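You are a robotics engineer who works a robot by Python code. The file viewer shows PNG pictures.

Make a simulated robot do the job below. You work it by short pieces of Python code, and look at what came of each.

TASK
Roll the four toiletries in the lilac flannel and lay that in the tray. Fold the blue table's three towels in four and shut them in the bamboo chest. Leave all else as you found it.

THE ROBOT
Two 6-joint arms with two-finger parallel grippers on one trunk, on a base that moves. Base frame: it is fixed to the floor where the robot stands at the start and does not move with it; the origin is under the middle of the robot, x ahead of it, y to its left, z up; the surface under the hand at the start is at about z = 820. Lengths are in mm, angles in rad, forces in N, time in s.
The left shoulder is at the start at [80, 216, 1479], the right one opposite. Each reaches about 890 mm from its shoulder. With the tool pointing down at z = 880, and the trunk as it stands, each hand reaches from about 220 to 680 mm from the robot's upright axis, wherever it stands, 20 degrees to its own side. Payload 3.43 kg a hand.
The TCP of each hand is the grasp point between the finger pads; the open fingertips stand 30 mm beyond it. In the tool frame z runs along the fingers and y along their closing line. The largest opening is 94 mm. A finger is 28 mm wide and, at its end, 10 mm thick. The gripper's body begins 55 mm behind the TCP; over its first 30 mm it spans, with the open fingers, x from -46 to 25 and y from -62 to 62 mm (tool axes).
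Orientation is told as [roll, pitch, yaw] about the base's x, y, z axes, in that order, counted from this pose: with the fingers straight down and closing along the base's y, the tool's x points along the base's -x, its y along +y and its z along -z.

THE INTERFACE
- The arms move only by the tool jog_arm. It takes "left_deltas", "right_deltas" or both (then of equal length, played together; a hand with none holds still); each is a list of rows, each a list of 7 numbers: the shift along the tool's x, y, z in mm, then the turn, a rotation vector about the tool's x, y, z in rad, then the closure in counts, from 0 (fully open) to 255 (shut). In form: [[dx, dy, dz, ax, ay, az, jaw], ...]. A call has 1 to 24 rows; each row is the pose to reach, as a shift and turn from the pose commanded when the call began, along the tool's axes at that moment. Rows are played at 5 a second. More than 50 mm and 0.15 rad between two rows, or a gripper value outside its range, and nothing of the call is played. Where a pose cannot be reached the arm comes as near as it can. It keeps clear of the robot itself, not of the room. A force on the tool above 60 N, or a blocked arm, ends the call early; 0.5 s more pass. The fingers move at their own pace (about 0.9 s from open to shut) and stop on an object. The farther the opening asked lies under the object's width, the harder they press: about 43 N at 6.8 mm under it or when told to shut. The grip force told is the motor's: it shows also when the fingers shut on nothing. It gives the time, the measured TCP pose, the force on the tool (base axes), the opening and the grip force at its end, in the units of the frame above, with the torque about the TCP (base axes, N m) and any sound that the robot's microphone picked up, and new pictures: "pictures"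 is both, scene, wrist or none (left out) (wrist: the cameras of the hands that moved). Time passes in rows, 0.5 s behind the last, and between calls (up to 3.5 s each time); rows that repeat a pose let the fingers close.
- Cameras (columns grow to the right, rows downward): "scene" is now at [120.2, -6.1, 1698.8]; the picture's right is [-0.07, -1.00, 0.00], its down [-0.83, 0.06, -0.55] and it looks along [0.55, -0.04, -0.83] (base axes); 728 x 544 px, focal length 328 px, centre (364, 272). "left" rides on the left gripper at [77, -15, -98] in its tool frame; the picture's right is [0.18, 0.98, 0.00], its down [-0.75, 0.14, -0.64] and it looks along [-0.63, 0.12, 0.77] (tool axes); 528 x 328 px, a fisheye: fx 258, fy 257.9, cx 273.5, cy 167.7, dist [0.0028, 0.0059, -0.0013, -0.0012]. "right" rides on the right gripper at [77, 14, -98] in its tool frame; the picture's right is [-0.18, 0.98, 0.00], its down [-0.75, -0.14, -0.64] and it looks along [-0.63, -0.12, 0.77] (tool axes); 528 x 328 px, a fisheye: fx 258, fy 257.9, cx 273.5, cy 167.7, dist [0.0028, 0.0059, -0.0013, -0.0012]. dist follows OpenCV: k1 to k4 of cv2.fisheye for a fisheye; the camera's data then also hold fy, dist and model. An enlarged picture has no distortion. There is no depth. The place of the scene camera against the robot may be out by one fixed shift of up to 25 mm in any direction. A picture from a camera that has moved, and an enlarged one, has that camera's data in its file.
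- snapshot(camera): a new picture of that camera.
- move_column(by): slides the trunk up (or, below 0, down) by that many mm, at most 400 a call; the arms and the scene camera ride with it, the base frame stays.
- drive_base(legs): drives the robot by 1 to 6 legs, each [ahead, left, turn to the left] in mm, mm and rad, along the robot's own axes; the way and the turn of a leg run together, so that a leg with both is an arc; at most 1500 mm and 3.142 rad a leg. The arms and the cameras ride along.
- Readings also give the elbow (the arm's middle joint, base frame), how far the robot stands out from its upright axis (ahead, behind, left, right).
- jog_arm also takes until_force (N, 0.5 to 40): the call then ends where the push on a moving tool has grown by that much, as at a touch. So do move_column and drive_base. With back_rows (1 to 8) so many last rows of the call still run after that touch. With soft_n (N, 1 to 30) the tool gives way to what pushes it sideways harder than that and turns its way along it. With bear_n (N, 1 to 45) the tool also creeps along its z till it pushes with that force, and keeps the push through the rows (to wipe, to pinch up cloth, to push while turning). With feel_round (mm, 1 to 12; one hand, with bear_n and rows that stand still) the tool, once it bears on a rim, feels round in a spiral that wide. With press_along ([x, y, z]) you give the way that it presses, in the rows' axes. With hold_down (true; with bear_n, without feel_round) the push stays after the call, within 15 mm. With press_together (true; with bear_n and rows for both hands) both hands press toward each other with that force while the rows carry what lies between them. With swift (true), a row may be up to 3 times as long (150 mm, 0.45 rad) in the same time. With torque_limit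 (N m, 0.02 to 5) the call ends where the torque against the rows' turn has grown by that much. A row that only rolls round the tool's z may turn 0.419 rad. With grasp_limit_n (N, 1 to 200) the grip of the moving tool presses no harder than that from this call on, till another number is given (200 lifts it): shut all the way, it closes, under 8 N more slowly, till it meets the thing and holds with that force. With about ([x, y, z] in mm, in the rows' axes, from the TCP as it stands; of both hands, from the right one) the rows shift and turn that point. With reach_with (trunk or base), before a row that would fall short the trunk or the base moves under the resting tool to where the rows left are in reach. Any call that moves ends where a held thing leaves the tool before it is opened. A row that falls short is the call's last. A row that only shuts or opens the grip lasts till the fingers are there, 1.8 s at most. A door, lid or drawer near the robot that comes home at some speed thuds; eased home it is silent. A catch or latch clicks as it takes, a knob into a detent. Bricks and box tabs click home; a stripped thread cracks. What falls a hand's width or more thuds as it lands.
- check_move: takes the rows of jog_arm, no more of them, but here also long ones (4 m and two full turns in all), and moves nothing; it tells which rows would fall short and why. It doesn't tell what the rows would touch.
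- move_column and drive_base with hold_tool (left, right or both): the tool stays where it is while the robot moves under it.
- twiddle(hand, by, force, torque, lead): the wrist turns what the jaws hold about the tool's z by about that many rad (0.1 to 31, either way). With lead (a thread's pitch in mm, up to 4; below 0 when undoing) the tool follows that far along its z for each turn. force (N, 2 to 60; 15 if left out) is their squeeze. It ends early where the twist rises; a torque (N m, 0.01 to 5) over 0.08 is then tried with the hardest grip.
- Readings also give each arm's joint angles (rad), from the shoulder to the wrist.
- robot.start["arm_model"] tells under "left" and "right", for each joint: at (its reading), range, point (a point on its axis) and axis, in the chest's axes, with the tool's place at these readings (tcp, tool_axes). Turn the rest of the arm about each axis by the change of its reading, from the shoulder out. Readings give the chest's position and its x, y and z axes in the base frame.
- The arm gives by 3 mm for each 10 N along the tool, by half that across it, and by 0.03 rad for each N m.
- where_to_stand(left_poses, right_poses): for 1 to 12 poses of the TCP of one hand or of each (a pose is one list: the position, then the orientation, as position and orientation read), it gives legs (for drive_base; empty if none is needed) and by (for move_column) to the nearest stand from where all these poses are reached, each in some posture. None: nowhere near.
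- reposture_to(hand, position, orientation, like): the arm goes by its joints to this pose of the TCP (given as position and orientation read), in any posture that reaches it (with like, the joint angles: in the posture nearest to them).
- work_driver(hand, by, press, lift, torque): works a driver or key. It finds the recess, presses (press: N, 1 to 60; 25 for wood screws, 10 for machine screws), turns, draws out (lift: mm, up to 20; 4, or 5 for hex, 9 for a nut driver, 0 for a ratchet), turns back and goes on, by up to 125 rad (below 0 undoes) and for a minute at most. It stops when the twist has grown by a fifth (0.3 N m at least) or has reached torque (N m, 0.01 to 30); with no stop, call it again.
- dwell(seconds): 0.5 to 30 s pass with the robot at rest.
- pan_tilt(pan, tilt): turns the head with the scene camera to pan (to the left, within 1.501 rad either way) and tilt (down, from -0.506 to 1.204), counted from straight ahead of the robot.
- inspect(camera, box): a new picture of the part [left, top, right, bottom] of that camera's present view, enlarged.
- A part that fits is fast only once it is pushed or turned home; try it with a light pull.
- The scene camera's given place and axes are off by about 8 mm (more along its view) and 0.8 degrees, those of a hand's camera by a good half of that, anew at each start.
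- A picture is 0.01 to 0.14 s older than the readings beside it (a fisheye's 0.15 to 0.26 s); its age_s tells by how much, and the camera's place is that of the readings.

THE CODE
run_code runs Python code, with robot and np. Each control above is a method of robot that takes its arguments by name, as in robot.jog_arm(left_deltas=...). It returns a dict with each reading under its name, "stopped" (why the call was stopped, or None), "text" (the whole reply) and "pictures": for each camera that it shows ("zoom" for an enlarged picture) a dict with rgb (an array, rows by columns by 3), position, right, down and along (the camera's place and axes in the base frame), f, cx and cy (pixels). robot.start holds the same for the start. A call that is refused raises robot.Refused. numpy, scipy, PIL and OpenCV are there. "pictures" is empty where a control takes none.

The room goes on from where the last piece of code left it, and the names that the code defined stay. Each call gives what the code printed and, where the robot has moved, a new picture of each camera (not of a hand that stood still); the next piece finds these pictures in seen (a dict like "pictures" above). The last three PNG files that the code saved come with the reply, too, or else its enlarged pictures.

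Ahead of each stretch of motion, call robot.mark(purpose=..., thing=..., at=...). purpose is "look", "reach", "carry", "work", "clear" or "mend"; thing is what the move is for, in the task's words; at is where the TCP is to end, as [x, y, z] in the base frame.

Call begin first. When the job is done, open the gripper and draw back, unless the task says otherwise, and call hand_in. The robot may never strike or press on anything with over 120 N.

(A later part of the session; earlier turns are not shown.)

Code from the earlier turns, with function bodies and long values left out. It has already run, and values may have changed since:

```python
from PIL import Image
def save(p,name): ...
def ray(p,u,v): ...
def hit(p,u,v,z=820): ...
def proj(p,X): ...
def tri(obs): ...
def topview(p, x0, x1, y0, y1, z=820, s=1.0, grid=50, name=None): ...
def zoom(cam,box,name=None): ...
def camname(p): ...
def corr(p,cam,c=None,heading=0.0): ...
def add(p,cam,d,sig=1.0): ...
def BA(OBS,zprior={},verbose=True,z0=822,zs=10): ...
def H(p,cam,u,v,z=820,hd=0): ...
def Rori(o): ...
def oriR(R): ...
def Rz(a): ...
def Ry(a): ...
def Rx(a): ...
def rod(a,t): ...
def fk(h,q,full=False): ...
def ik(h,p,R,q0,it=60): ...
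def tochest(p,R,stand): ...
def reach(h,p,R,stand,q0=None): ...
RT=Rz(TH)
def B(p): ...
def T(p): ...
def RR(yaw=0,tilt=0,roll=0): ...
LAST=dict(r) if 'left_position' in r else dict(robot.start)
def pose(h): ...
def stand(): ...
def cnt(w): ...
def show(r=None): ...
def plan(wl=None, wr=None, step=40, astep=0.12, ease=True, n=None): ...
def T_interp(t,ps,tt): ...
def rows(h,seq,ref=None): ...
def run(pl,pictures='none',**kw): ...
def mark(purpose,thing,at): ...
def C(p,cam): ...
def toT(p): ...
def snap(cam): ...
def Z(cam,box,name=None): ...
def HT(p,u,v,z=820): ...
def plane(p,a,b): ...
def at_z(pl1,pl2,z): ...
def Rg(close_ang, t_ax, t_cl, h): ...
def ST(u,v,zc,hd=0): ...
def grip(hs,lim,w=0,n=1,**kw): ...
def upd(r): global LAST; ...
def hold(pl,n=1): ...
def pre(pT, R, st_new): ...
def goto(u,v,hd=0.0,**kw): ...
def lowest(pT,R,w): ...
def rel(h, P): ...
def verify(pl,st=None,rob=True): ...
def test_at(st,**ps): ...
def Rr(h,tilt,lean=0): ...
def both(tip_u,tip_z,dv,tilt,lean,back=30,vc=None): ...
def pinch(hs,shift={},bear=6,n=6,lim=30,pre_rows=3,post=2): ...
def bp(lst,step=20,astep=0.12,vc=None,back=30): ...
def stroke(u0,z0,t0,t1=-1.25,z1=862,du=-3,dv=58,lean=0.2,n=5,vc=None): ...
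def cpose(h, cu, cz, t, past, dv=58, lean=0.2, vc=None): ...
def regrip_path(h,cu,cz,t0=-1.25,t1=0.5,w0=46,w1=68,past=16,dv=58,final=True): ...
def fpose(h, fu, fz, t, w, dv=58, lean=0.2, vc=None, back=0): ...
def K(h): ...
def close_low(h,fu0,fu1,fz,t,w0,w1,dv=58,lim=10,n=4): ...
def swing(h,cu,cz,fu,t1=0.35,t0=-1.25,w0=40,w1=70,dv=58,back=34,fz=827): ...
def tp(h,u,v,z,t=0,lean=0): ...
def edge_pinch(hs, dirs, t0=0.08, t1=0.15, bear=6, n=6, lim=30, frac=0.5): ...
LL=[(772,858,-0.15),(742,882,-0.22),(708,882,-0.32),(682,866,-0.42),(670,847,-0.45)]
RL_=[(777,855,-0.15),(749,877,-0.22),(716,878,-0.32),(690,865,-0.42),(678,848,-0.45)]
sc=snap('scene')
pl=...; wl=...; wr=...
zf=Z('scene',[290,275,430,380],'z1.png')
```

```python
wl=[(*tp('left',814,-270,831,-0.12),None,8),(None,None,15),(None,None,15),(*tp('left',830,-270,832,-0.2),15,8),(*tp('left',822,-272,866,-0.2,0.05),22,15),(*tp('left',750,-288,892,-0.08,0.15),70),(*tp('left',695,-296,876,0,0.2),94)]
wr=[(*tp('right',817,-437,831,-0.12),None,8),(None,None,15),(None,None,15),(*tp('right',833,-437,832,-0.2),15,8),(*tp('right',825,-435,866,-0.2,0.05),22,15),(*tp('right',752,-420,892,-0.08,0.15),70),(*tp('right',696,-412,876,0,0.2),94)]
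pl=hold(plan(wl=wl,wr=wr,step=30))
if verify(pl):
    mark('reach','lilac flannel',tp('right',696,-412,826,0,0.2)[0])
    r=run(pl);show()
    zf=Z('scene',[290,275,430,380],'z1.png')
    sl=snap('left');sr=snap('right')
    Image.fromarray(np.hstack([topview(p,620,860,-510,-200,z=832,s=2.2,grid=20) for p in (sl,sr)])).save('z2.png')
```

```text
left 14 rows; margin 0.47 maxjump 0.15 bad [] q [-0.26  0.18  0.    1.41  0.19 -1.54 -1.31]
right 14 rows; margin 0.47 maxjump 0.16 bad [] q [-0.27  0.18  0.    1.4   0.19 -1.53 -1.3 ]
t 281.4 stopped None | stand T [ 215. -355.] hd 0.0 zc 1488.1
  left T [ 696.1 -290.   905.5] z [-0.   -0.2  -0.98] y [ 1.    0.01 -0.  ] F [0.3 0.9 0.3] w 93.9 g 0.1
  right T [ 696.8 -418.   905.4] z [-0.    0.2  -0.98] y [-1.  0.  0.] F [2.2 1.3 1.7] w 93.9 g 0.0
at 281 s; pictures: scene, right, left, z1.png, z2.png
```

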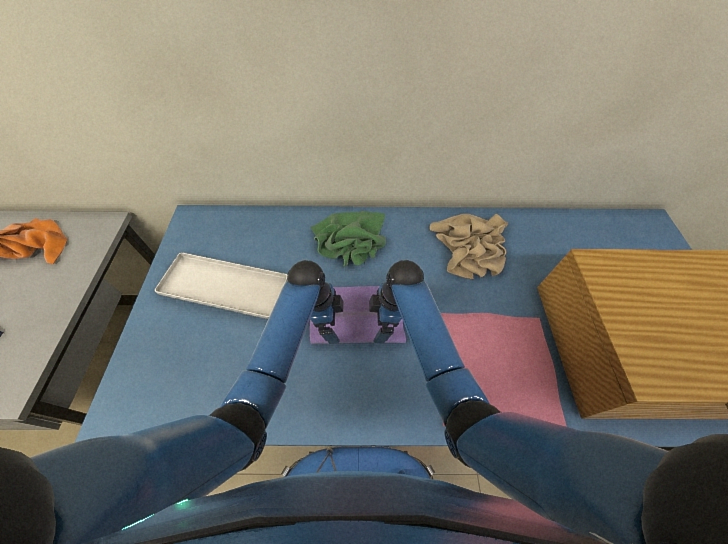

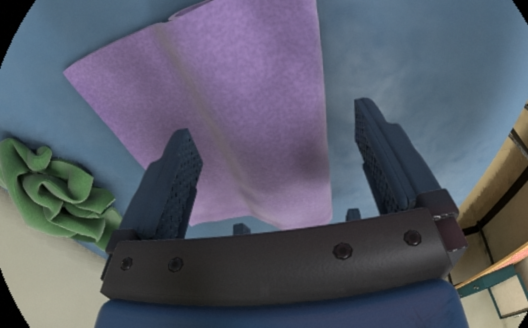

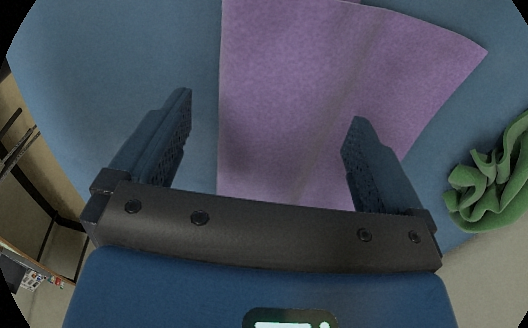

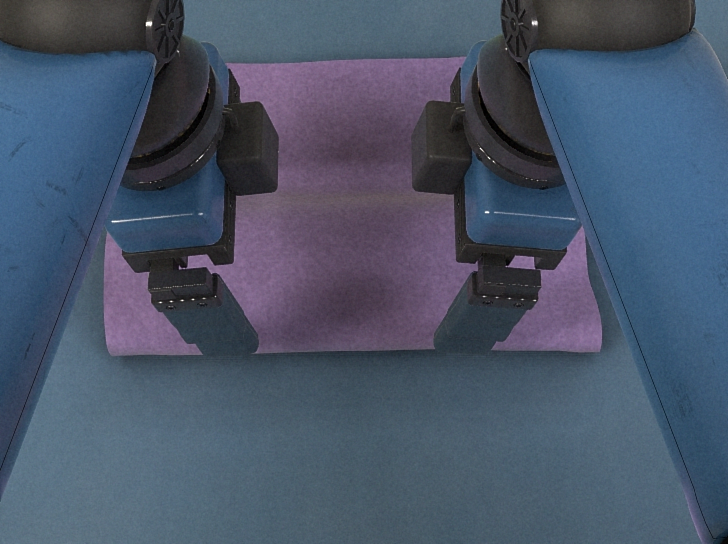

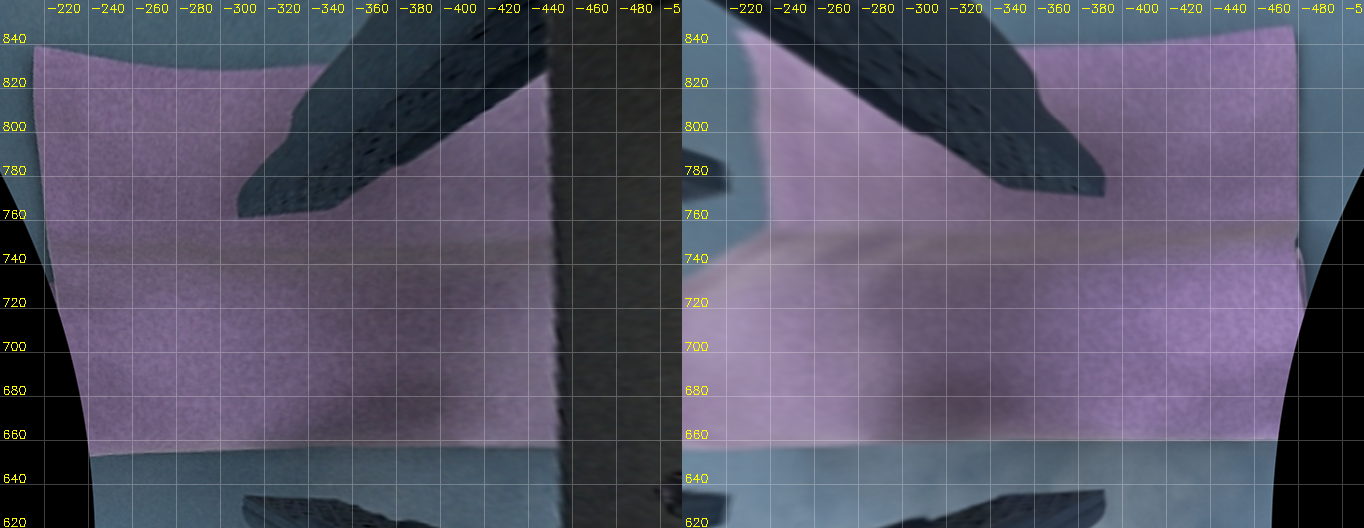

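```python
pl=plan(wl=[(*tp('left',699,-296,850,0,0.2),94,15),(*tp('left',699,-296,826.5,0,0.2),94,8)],wr=[(*tp('right',702,-412,850,0,0.2),94,15),(*tp('right',702,-412,826.5,0,0.2),94,8)])
r=run(pl,until_force=9,grasp_limit_n=18);show()
if not r['stopped']:
    seq={}
    for h,u0,u1,v in (('left',699,689,-296),('right',702,691,-412)):
        seq[h]=[]
        for i in range(1,7):
            p,R=tp(h,u0+(u1-u0)*i/6,v,826.5,0,0.2);seq[h].append((B(p),R,94-(94-48)*i/6))
        seq[h].append((*seq[h][-1][:2],0))
    r=run(seq,grasp_limit_n=18);show()
    mark('work','lilac flannel',both(755,865,58,-1.25,0.2)['right'][0])
    r=run(hold(plan(wl=[(*tp('left',688,-296,840,0,0.2),None,2.5)],wr=[(*tp('right',690,-412,840,0,0.2),None,2.5)],ease=False),2));show()
zf=Z('scene',[290,275,430,380],'z1.png')
zr=Z('right',[140,0,380,160],'z2.png');zl=Z('left',[160,0,400,160],'z3.png')
```

```text
t 283.8 stopped None | stand T [ 215. -355.] hd 0.0 zc 1488.1
  left T [ 698.9 -290.1  856.6] z [ 0.   -0.2  -0.98] y [ 1. -0.  0.] F [-2.   1.8  1.8] w 93.9 g 0.0
  right T [ 702.  -417.8  856. ] z [ 0.    0.2  -0.98] y [-1.  0. -0.] F [1.2 0.7 1.8] w 93.9 g 0.0
t 288.7 stopped None | stand T [ 215. -355.] hd 0.0 zc 1488.0
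  left T [ 689.  -290.5  856.8] z [-0.   -0.2  -0.98] y [ 1.  0. -0.] F [0.8 1.3 2.8] w 31.3 g 15.2
  right T [ 689.8 -417.6  857.4] z [-0.01  0.2  -0.98] y [-1.   -0.    0.01] F [-1.3  4.3  5.5] w 31.9 g 16.0
t 290.3 stopped None | stand T [ 215. -355.] hd 0.0 zc 1488.0
  left T [ 688.1 -289.5  868.1] z [ 0.   -0.2  -0.98] y [1. 0. 0.] F [ 0.6 -1.  -2.3] w 27.0 g 15.4
  right T [ 691.1 -417.8  867.7] z [ 0.01  0.2  -0.98] y [-1.  0. -0.] F [-1.4  0.7 -1.5] w 27.0 g 15.7
at 291 s; pictures: scene, right, left, z1.png, z2.png, z3.png
```

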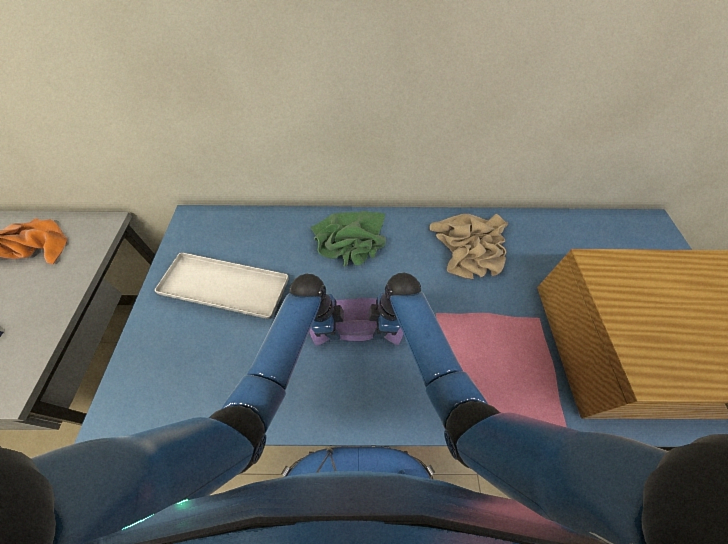

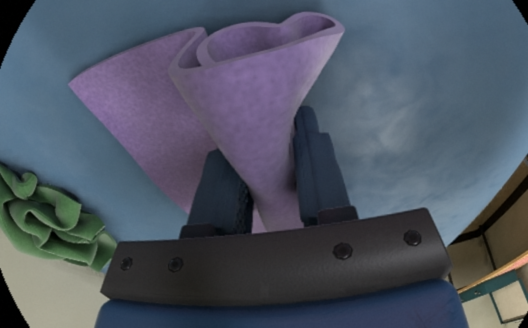

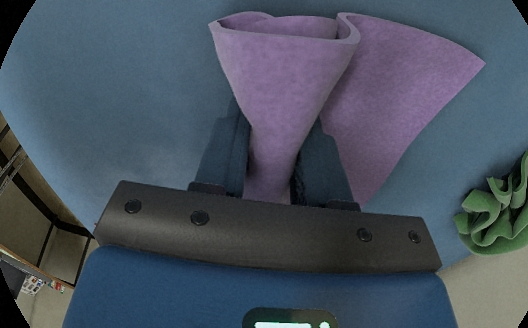

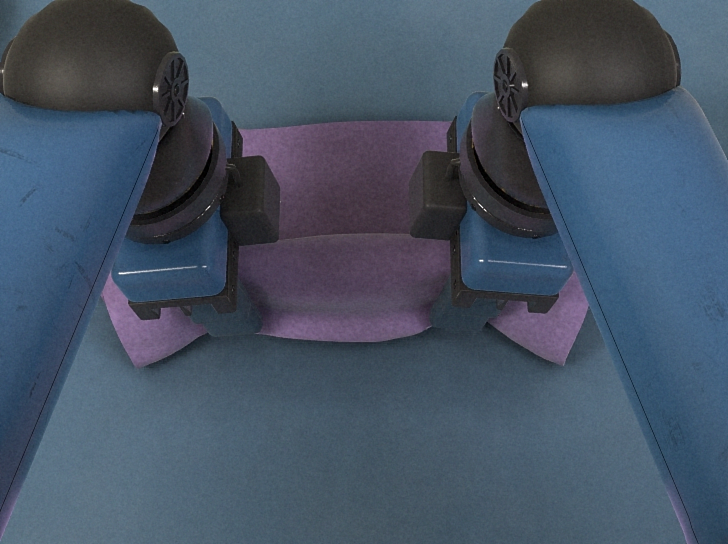

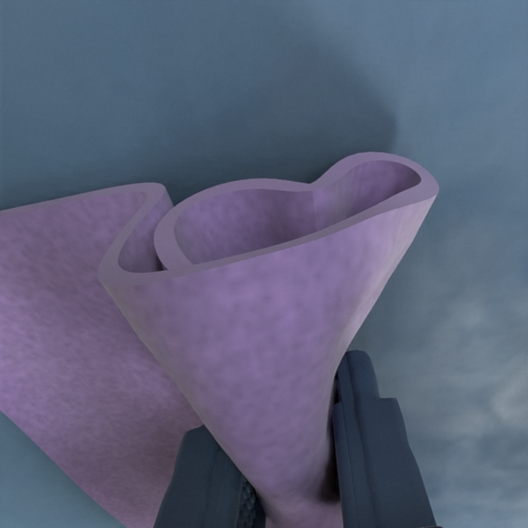

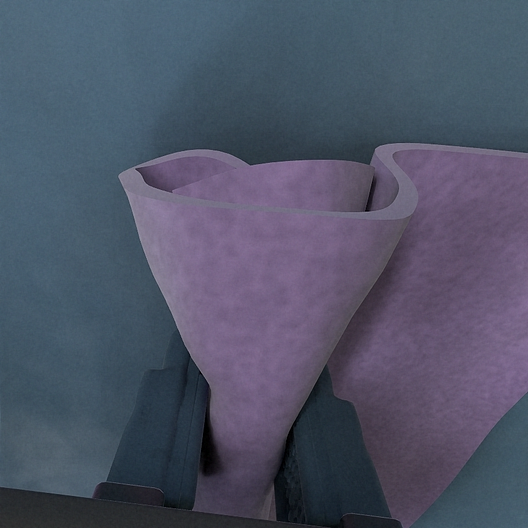

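```python
r=run(hold(plan(wl=[(*tp('left',684,-296,868,-0.1,0.2),None,4)],wr=[(*tp('right',686,-412,868,-0.1,0.2),None,4)],ease=False),1));show()
zf=Z('scene',[290,275,430,380],'z1.png')
zr=Z('right',[140,0,380,160],'z2.png');zl=Z('left',[160,0,400,160],'z3.png')
```

```text
t 296.1 stopped None | stand T [ 215. -355.] hd 0.0 zc 1488.1
  left T [ 680.8 -290.3  897.2] z [ 0.09 -0.2  -0.98] y [1.   0.   0.09] F [-1.9  0.6 -2.1] w 26.7 g 17.2
  right T [ 683.3 -418.1  897.6] z [ 0.09  0.2  -0.98] y [-1.   0.  -0.1] F [ 0.9  1.7 -1.7] w 27.0 g 15.2
at 297 s; pictures: scene, right, left, z1.png, z2.png, z3.png
```

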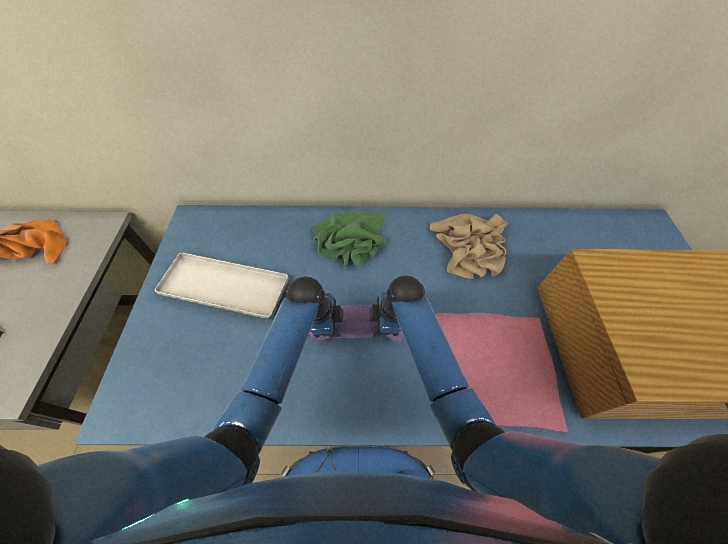

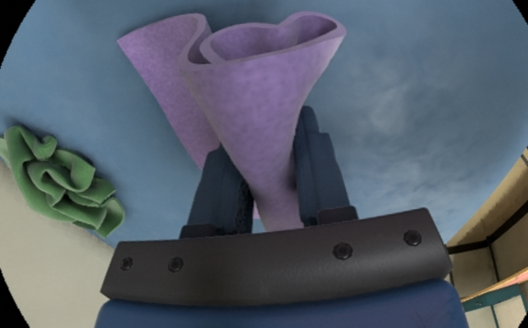

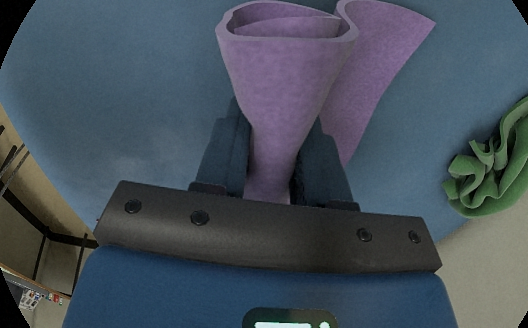

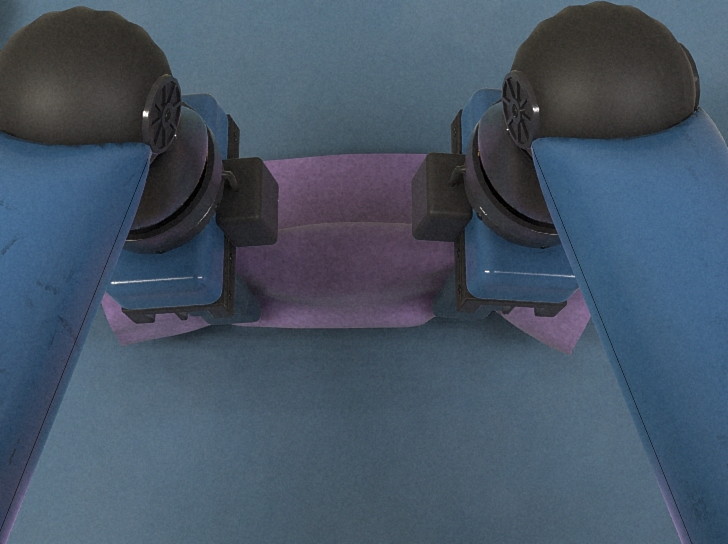

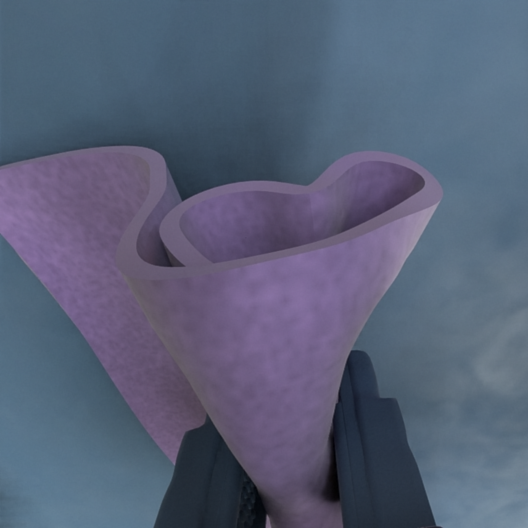

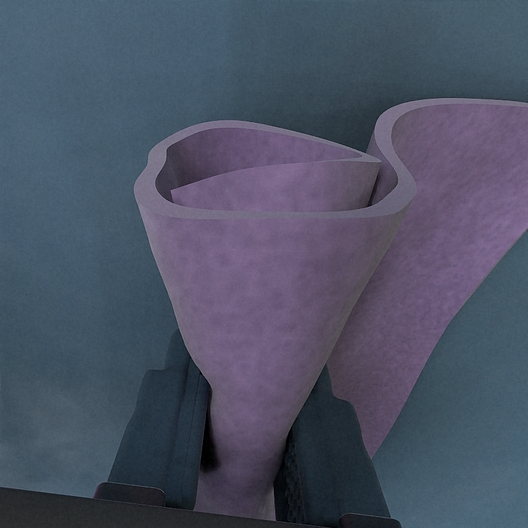

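```python
zt_=Z('scene',[145,240,305,330],'z1.png')
pl=hold(plan(wl=[(*tp('left',660,-296,915,-0.2,0.2),None,12),(*tp('left',605,-296,945,-0.3,0.2),None,16)],wr=[(*tp('right',661,-412,915,-0.2,0.2),None,12),(*tp('right',606,-412,945,-0.3,0.2),None,16)]))
if verify(pl):
    mark('carry','lilac flannel',[830,0,860])
    r=run(pl);show()
    if not r['stopped']:
        r=goto(278,-100);show()
        zt2=Z('scene',[205,270,385,400],'z2.png')
```

```text
left 11 rows; margin 0.52 maxjump 0.06 bad [] q [-0.42 -0.24  0.    2.04  0.07 -1.45 -1.18]
right 11 rows; margin 0.52 maxjump 0.06 bad [] q [-0.43 -0.23  0.    2.04  0.06 -1.45 -1.17]
t 303.1 stopped None | stand T [ 215. -355.] hd 0.0 zc 1488.1
  left T [ 596.4 -290.   972.7] z [ 0.29 -0.2  -0.94] y [ 0.95 -0.    0.3 ] F [-0.1  1.3 -1. ] w 26.7 g 16.4
  right T [ 596.9 -417.3  972.6] z [ 0.29  0.19 -0.94] y [-0.95  0.   -0.3 ] F [ 0.7  2.2 -2.6] w 26.7 g 15.8
t 312.6 stopped None | stand T [ 271. -107.] hd 0.0 zc 1488.1
  left T [656.3 -38.9 972.6] z [ 0.29 -0.2  -0.94] y [0.95 0.   0.3 ] F [-1.1  0.1 -1.7] w 26.7 g 15.6
  right T [ 657.3 -166.4  972.6] z [ 0.29  0.19 -0.94] y [-0.95 -0.   -0.3 ] F [-0.8  2.5 -2.2] w 26.4 g 15.7
at 313 s; pictures: scene, right, left, z1.png, z2.png
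```

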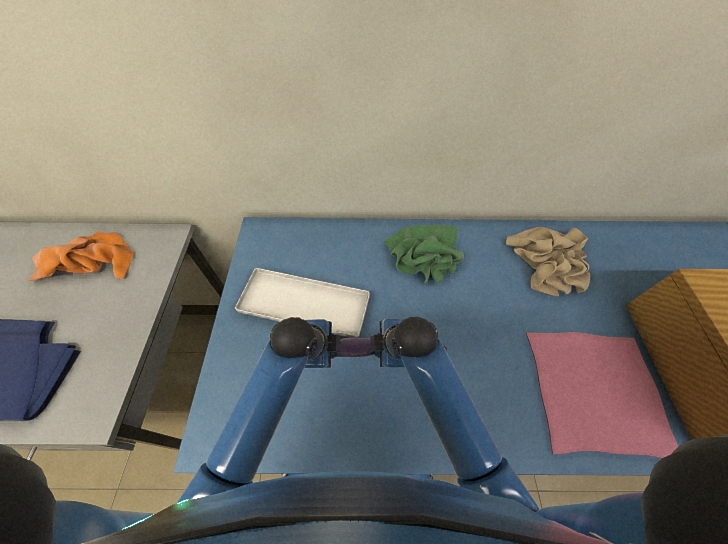

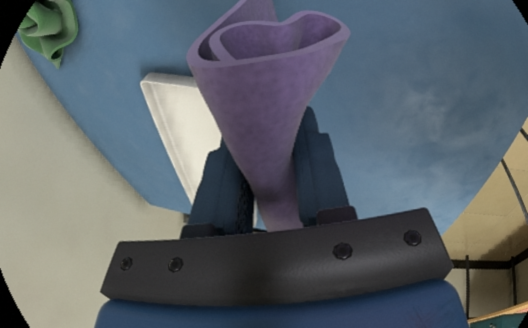

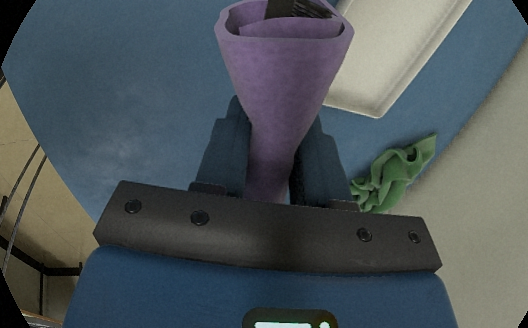

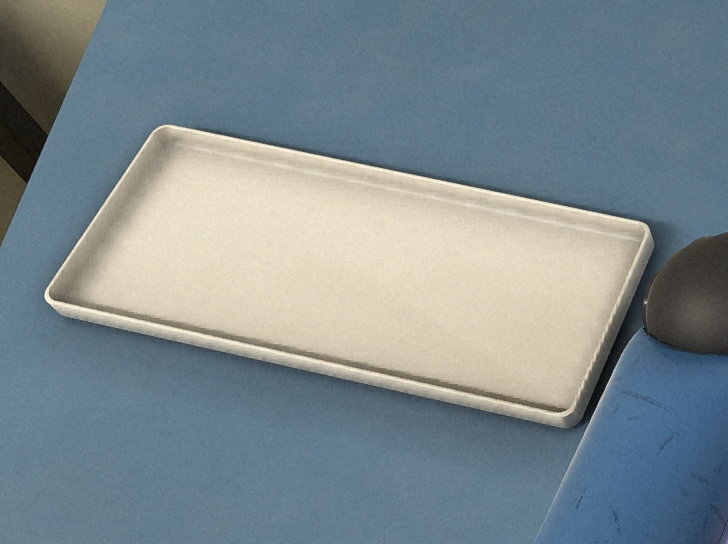

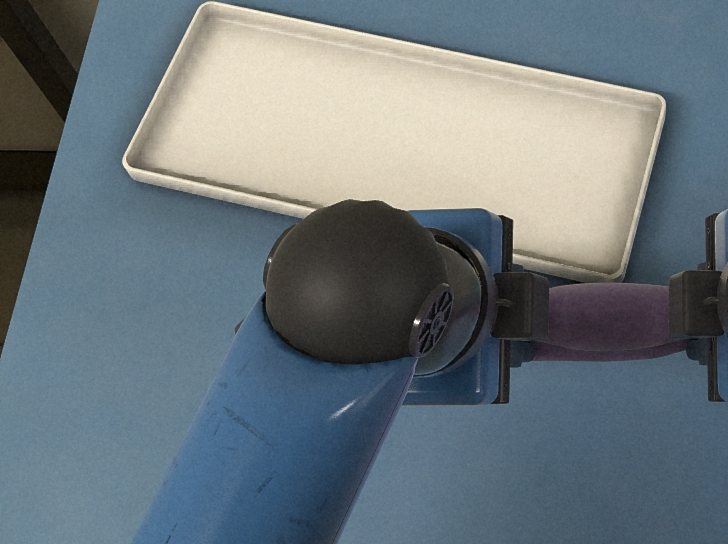

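```python
zl=Z('left',[200,0,370,60],'z1.png');zr=Z('right',[170,0,370,90],'z2.png')
wl_=Z('left',[100,0,460,200],'z3.png')
```

```text
at 316 s; pictures: z1.png, z2.png, z3.png
```

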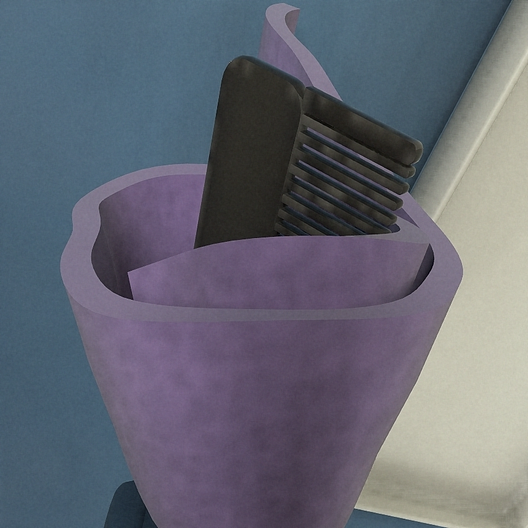

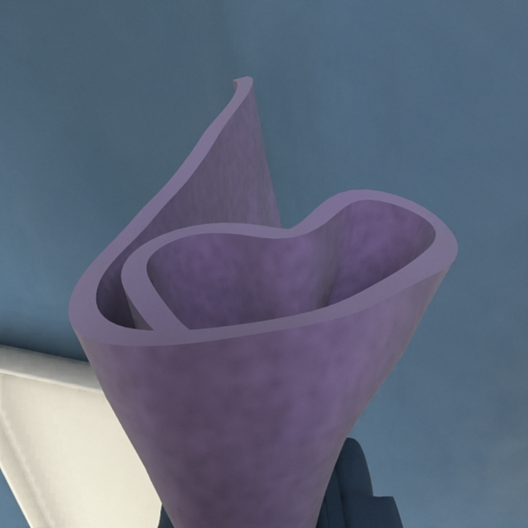

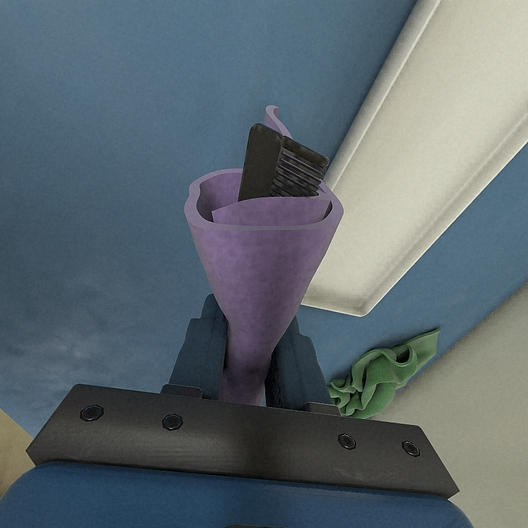

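```python
TC={k:HT(zt2,*a,845) for k,a in dict(FL=(203,0),NL=(119,163),FR=(668,95),NR=(622,281)).items()};print(TC)
TC0={k:HT(zt_,*a,845) for k,a in dict(FL=(159,122),NL=(41,301),FR=(655,225),NR=(574,419)).items()};print(TC0)
tc=np.mean(list(TC.values()),0);ta=(TC['FL']+TC['NL']-TC['FR']-TC['NR']);TL=np.linalg.norm(ta)/2;ta/=np.linalg.norm(ta);tn=np.array([ta[1],-ta[0],0]);tyaw=np.arctan2(tn[1],tn[0])
print(tc,ta,tn,tyaw,TL,(TC['FL']+TC['FR']-TC['NL']-TC['NR'])@tn/2)
def trayp(s,a,z,t,yaw=None,dv=58):
    yaw=tyaw if yaw is None else yaw;o={}
    c=np.array([*(tc+tn*s+ta*a)[:2],z]);axis=Rz(yaw)@[0,1,0]
    for h,sg in (('left',1),('right',-1)):
        R=RT@Rz(yaw)@RT.T@Rr(h,t,0.2);o[h]=(c+sg*dv*axis-30*T(R[:,2]),R)
    return o
L=[(-125,-60,932,-0.3,tyaw*0.7,26),(-85,-32,905,-0.3,None,20),(-25,-32,880,-0.3,None,16),(20,-32,858,-0.3,None,14),(16,-32,838,-0.25,None,8)]
W=[trayp(*l[:5]) for l in L]
plT=hold(plan(wl=[(*w['left'],None,l[5]) for w,l in zip(W,L)],wr=[(*w['right'],None,l[5]) for w,l in zip(W,L)]))
ok=verify(plT);print(W[-1]['left'][0],W[-1]['right'][0],zl['f'])
```

```text
{'FL': array([952.6, 214.9, 845. ]), 'NL': array([812.8, 249. , 845. ]), 'FR': array([ 871.9, -142.5,  845. ]), 'NR': array([ 726.7, -110.2,  845. ])}
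{'FL': array([951.5, 213.9, 845. ]), 'NL': array([806.7, 246.2, 845. ]), 'FR': array([ 868.2, -144.9,  845. ]), 'NR': array([ 724.7, -112.4,  845. ])}
[841.   52.8 845. ] [0.2267054  0.97396338 0.        ] [ 0.97396338 -0.2267054   0.        ] -0.22869367270494848 367.87830868372765 146.31640063963607
left 21 rows; margin 0.47 maxjump 0.15 bad [] q [ 0.05  0.36  0.    1.    0.28 -1.19 -1.96]
right 21 rows; margin 0.56 maxjump 0.12 bad [] q [-0.54  0.45  0.    0.86 -0.03 -1.   -0.81]
[856.7441611   81.94975471 866.48796044] [827.74396979 -42.63979622 866.48796044] 654.9
at 320 s; pictures: scene
```

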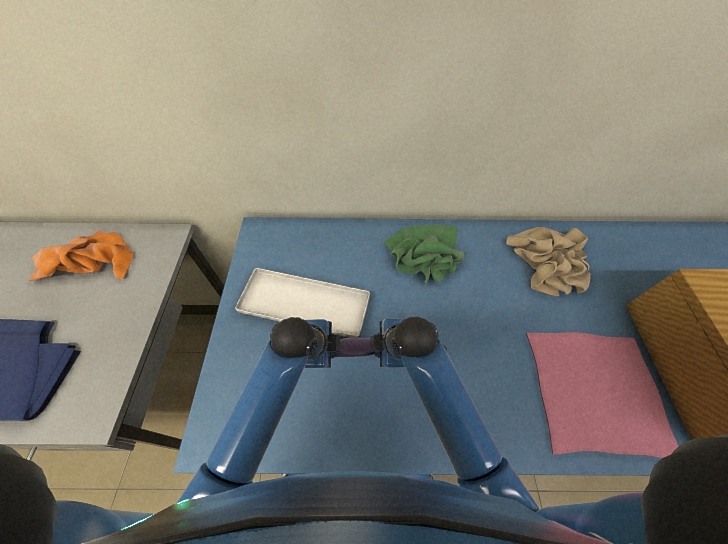

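```python
mark('carry','lilac flannel',W[-1]['right'][0])
r=run(plT);show()
zl=Z('left',[100,0,460,200],'z1.png');zr=Z('right',[90,0,450,200],'z2.png');zs=Z('scene',[220,250,400,385],'z3.png')
```

```text
t 324.4 stopped None | stand T [ 271. -107.] hd 0.0 zc 1488.3
  left T [858.   82.5 871.3] z [ 0.2  -0.25 -0.95] y [ 0.94 -0.22  0.26] F [ 0.2  0.7 11.3] w 26.7 g 16.8
  right T [828.1 -41.7 869.4] z [ 0.29  0.14 -0.95] y [-0.94  0.22 -0.26] F [2.5 0.9 4.7] w 26.4 g 15.1
at 324 s; pictures: scene, right, left, z1.png, z2.png, z3.png
```

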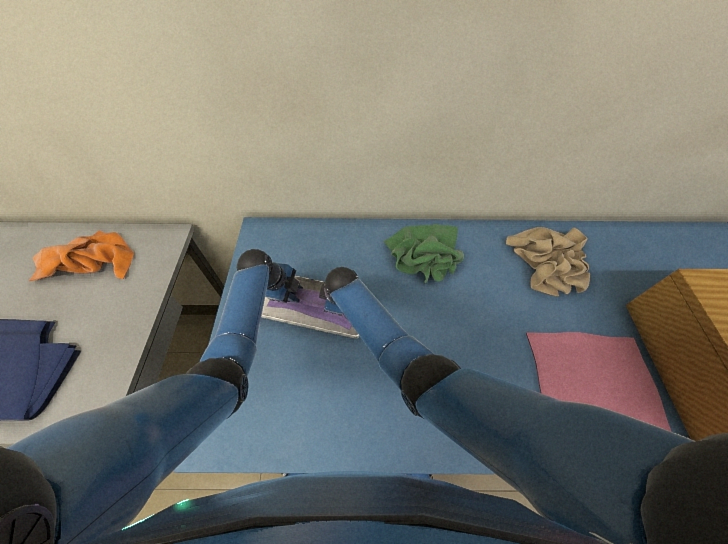

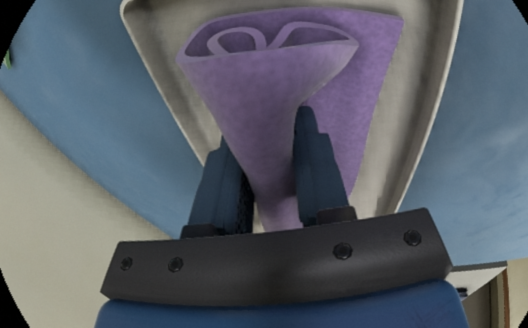

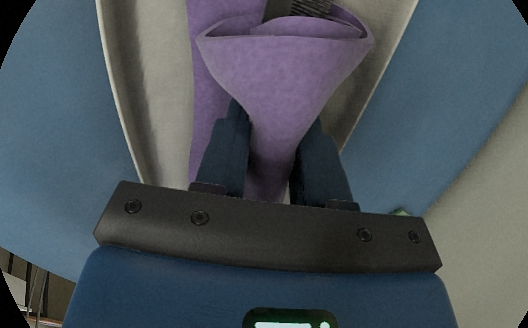

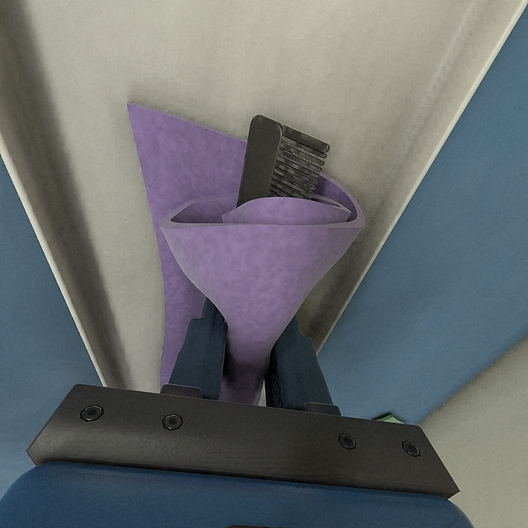

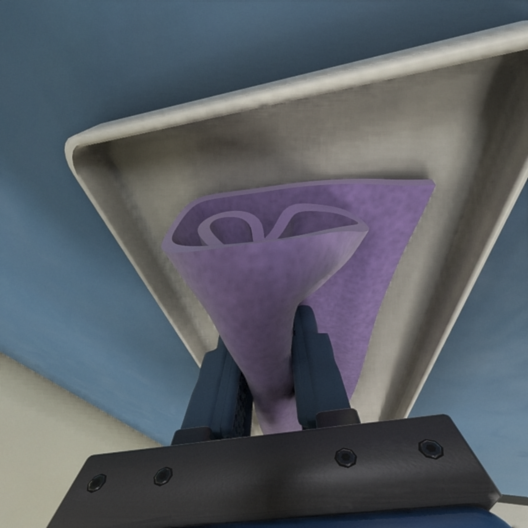

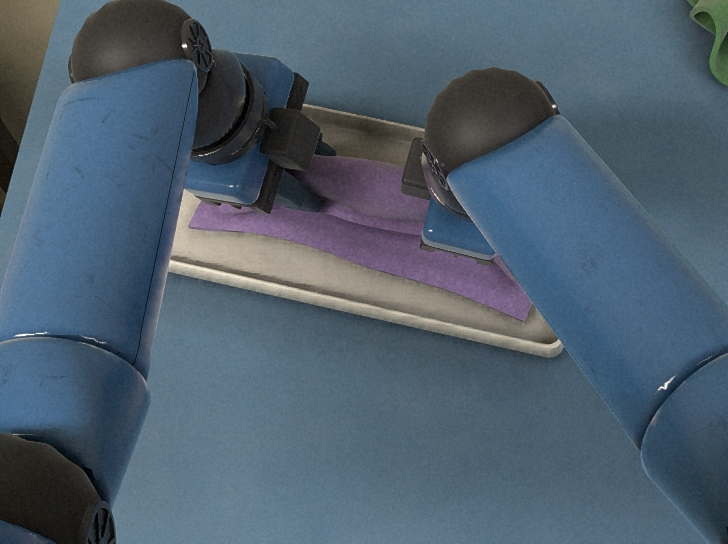

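```python
mark('clear','lilac flannel',[760,-110,930])
pL=T(pose('left')[0]);pR=T(pose('right')[0]);zL_=T(pose('left')[1][:,2]);zR_=T(pose('right')[1][:,2])
Rl=RT@Rz(tyaw)@RT.T@Rr('left',-0.1,0.3)
wl=[(pL,None,48),(pL-zL_*4,None,56),(pL-zL_*50,None,60,14),(np.array([*(tc+tn*20+ta*150)[:2],925]),Rl,10)]
wr=[(pR,None,48),(pR-zR_*4,None,56),(pR-zR_*50,None,60,14),(np.array([740,-200,935]),Rr('right',-0.2,0.1),60)]
pl=hold(plan(wl=wl,wr=wr,step=30))
if verify(pl):
    r=run(pl);show()
    zl=Z('left',[150,0,400,220],'z1.png');zs=Z('scene',[220,250,400,385],'z3.png')
```

```text
left 14 rows; margin 0.54 maxjump 0.19 bad [] q [ 0.27  0.69  0.    0.63  0.32 -1.39 -2.15]
right 14 rows; margin 0.51 maxjump 0.11 bad [] q [-0.28  0.02  0.    1.69  0.04 -1.49 -1.3 ]
t 330.4 stopped None | stand T [ 271. -107.] hd 0.0 zc 1488.1
  left T [894.2 194.2 919.7] z [ 0.02 -0.31 -0.95] y [ 0.97 -0.23  0.09] F [-1.9 -0.7  0. ] w 11.2 g 0.1
  right T [ 740.4 -200.   932.9] z [ 0.19  0.1  -0.98] y [-0.98 -0.   -0.19] F [0.7 1.  0.9] w 58.6 g 0.1
at 330 s; pictures: scene, right, left, z1.png, z3.png
```

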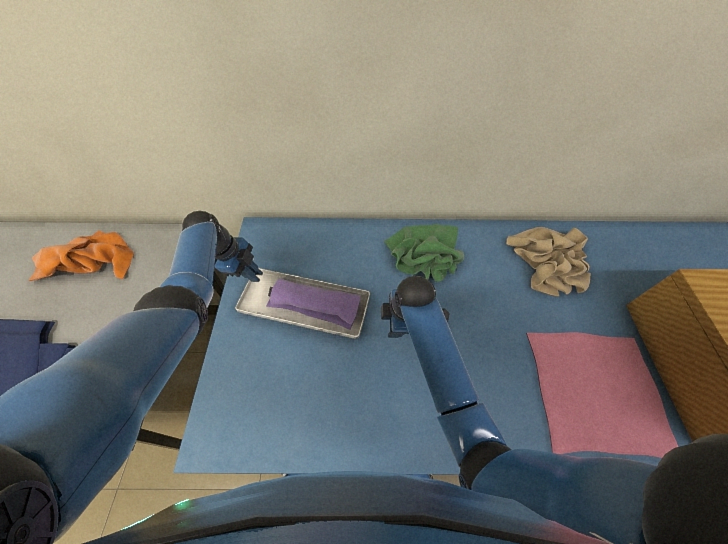

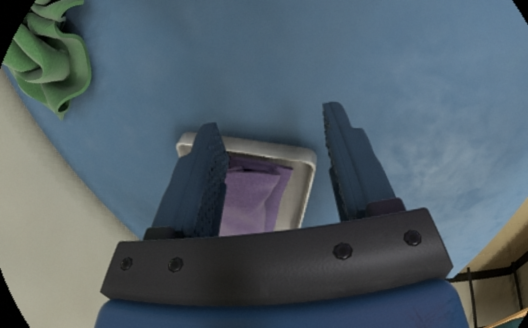

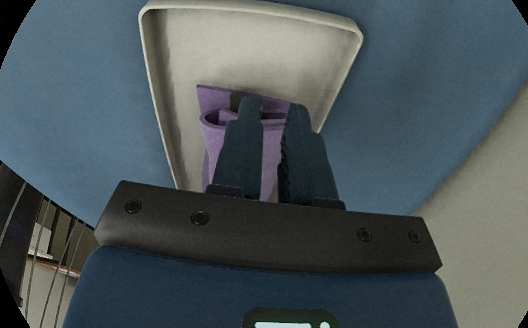

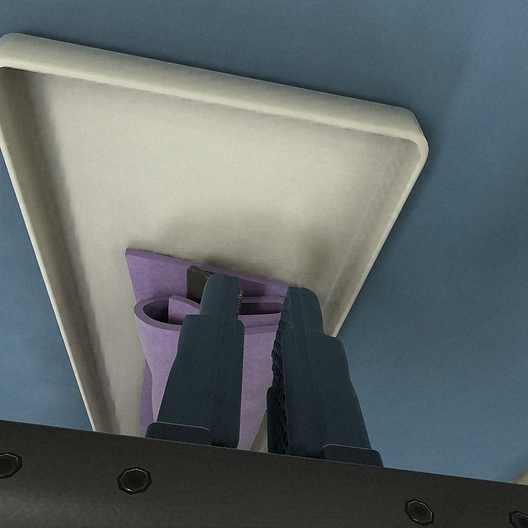

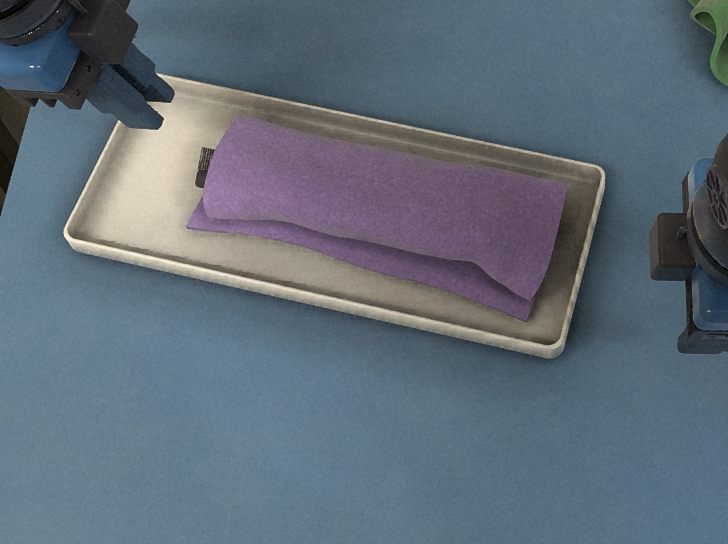

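```python
import inspect as _insp
show()
s=snap('scene'); l=snap('left')
save(s,'s.png') if False else None
```

```text
t 330.4 stopped None | stand T [ 271. -107.] hd 0.0 zc 1488.1
  left T [894.2 194.2 919.7] z [ 0.02 -0.31 -0.95] y [ 0.97 -0.23  0.09] F [-1.9 -0.7  0. ] w 11.2 g 0.1
  right T [ 740.4 -200.   932.9] z [ 0.19  0.1  -0.98] y [-0.98 -0.   -0.19] F [0.7 1.  0.9] w 58.6 g 0.1
at 330 s; pictures: none, as the robot has not moved
```

```python
import PIL.Image as PI
s=snap('scene'); l=snap('left')
PI.fromarray(s['rgb']).resize((1456,1088),PI.LANCZOS).save('s.png')
PI.fromarray(l['rgb']).resize((1056,656),PI.LANCZOS).save('l.png')
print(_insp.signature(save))
for h in ['left','right']:
    print(h, pose(h))
```

```text
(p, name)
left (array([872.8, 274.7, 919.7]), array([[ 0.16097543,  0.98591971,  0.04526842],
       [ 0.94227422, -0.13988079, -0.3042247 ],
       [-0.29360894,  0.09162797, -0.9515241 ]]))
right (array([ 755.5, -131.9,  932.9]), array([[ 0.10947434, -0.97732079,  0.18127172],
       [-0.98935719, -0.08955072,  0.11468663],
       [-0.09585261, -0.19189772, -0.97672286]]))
at 330 s; pictures: s.png, l.png
```

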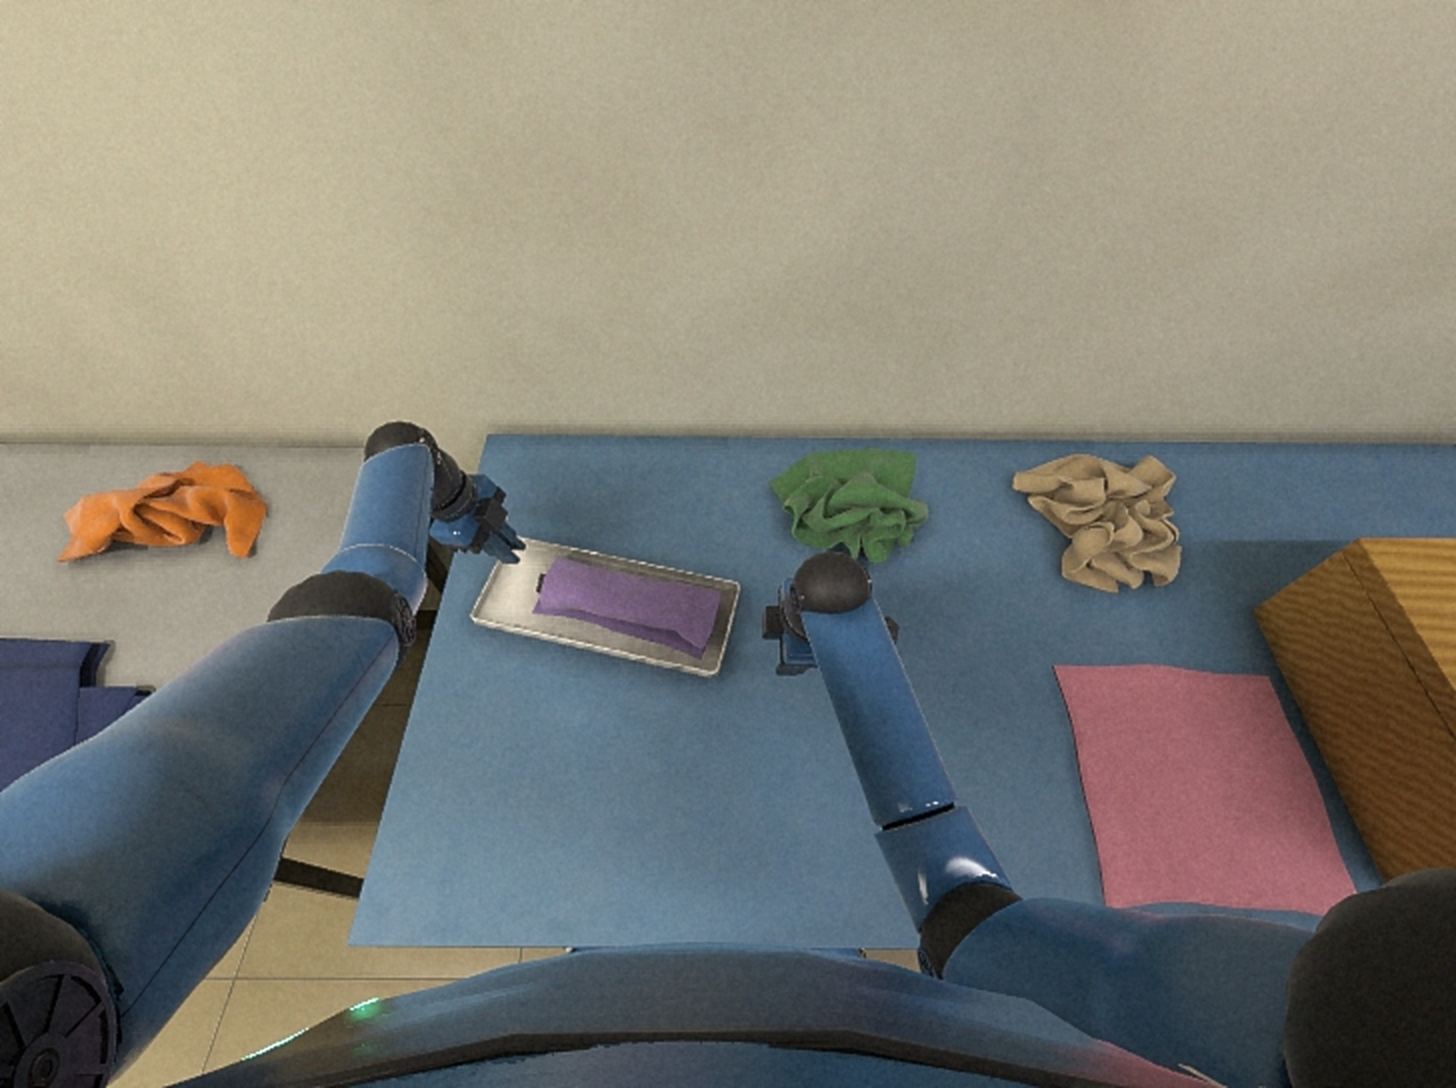

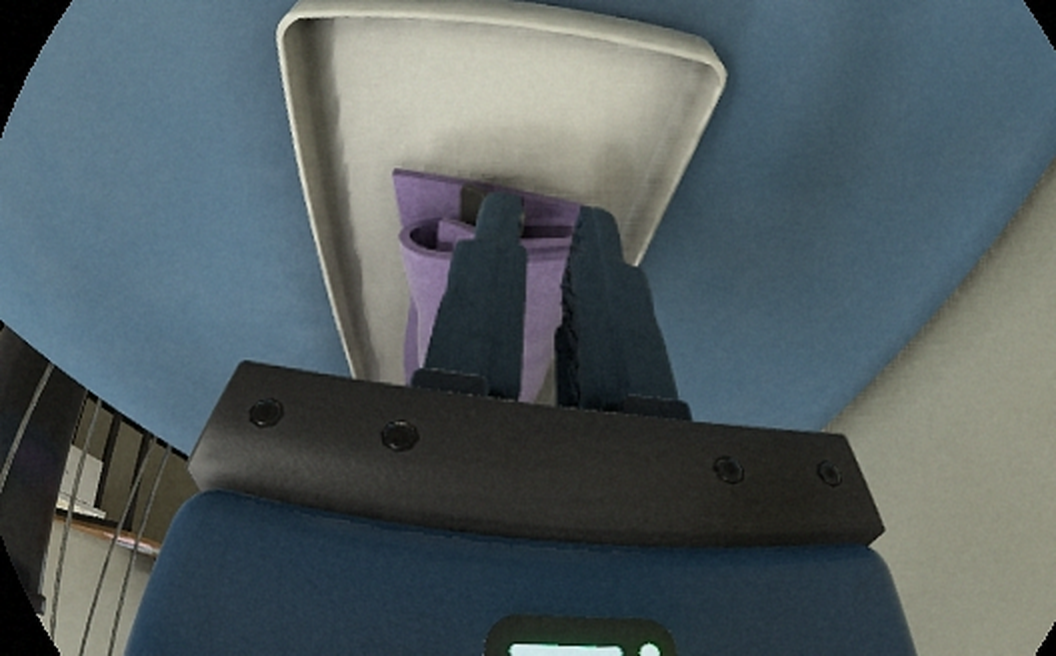

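```python
zs=Z('scene',[250,265,310,320],'zs.png')
zl=Z('left',[185,70,305,145],'zl.png')
print(zs['rgb'].shape, zl['rgb'].shape)
```

```text
(544, 728, 3) (528, 528, 3)
at 330 s; pictures: zs.png, zl.png
```

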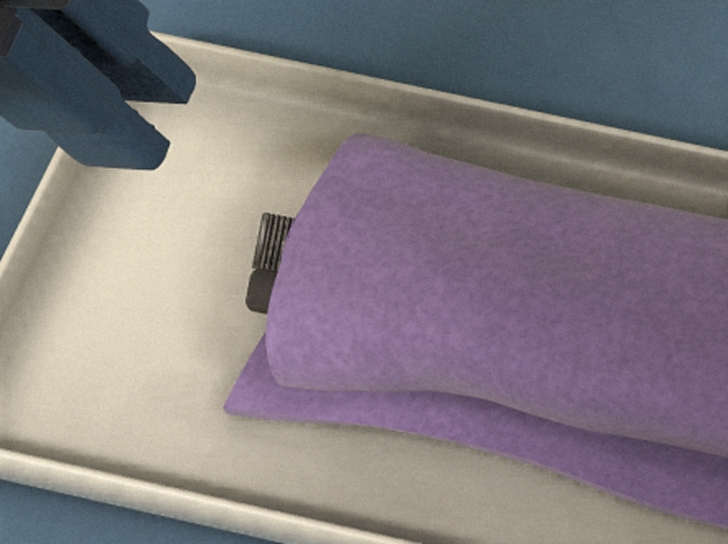

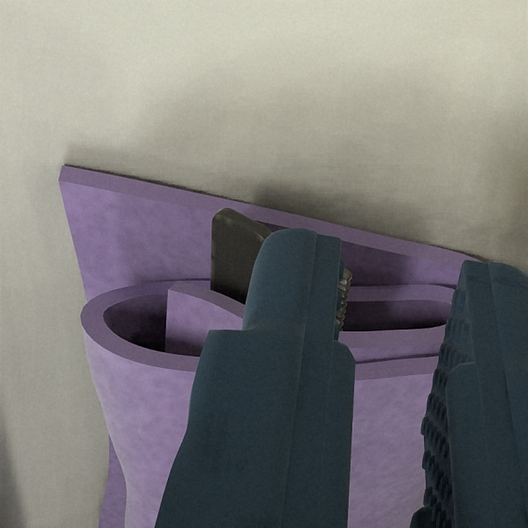

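```python
def tray_xy(p):
    d=np.array(p[:2])-np.array(tc[:2]); return (round(float(d@np.array(ta[:2])),1), round(float(d@np.array(tn[:2])),1), round(float(p[2]),1) if len(p)>2 else None)
for nm,o in [('flannel corner',[(zs,224,408),(zl,62,170)]),('comb near corner',[(zs,247,305),(zl,216,211)]),('roll near top',[(zs,270,372),(zl,84,325)])]:
    r=tri(o); print(nm,r)
    p=r[0] if isinstance(r,tuple) else r
    print('   ',tray_xy(p))
for z in [830,835,840,845]:
    print(z,[tray_xy(HT(zs,*q,z)) for q in [(247,305),(262,213),(270,340),(295,220),(350,136)]])
print(tc,ta,tn)
```

```text
flannel corner (array([831.8435877 , 167.06783543, 822.15232882]), [array([ 2.2, -2.4]), array([-4.7, -2.9])])
    (109.2, -34.8, 822.2)
comb near corner (array([861.63681411, 162.92798699, 831.89075455]), [array([ 1.5, -2.1]), array([-3.6, -2.2])])
    (111.9, -4.9, 831.9)
roll near top (array([832.80238955, 148.15718322, 844.56898367]), [array([ 2.8, -3.6]), array([-6.2, -3.4])])
    (91.0, -29.6, 844.6)
830 [(112.9, -4.8, 830.0), (120.9, 26.6, 830.0), (101.6, -14.4, 830.0), (110.0, 26.7, 830.0), (104.8, 59.3, 830.0)]
835 [(110.8, -7.1, 835.0), (118.6, 24.0, 835.0), (99.5, -16.7, 835.0), (107.9, 24.2, 835.0), (102.7, 56.6, 835.0)]
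840 [(108.6, -9.4, 840.0), (116.4, 21.6, 840.0), (97.4, -18.9, 840.0), (105.7, 21.6, 840.0), (100.5, 53.9, 840.0)]
845 [(106.3, -11.7, 845.0), (114.1, 19.1, 845.0), (95.2, -21.1, 845.0), (103.5, 19.1, 845.0), (98.4, 51.2, 845.0)]
[841.   52.8 845. ] [0.2267054  0.97396338 0.        ] [ 0.97396338 -0.2267054   0.        ]
at 330 s; pictures: none, as the robot has not moved
```

```python
ta3=np.array([ta[0],ta[1],0.]); tn3=np.array([tn[0],tn[1],0.])
def combp(a,n,z,tilt,lean):
    R=RT@Rz(tyaw)@RT.T@Rr('left',tilt,lean)
    tip=np.array([tc[0],tc[1],0.])+a*ta3+n*tn3+np.array([0,0,z])
    zt=RT.T@R[:,2]
    return tip-30*zt,R
for zc in [1488,1440,1400,1360]:
    for tilt in [0,-0.1,-0.2]:
        print(zc,tilt,end=' ')
        print(test_at(ST(271,-107,zc),left=combp(140,10,828,tilt,0.18)),test_at(ST(271,-107,zc),left=combp(100,10,828,tilt,0.18)))
```

```text
1488 0 left hand would fall short: row 1 (row 1: the arm is stretched; short by 32.0 mm and 0.07 rad; the last pose is in reach with the trunk moved by -150.0 mm; with left hand would fall short: row 1 (row 1: the arm is stretched; short by 10.0 mm and 0.017 rad; the last pose is in reach with the trunk moved by -100.0 mm; wit
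1488 -0.1 every row is in reach every row is in reach
1488 -0.2 every row is in reach every row is in reach
1440 0 every row is in reach every row is in reach
1440 -0.1 every row is in reach every row is in reach
1440 -0.2 every row is in reach every row is in reach
1400 0 every row is in reach every row is in reach
1400 -0.1 every row is in reach every row is in reach
1400 -0.2 every row is in reach every row is in reach
1360 0 every row is in reach every row is in reach
1360 -0.1 every row is in reach every row is in reach
1360 -0.2 every row is in reach every row is in reach
at 330 s; pictures: scene
```

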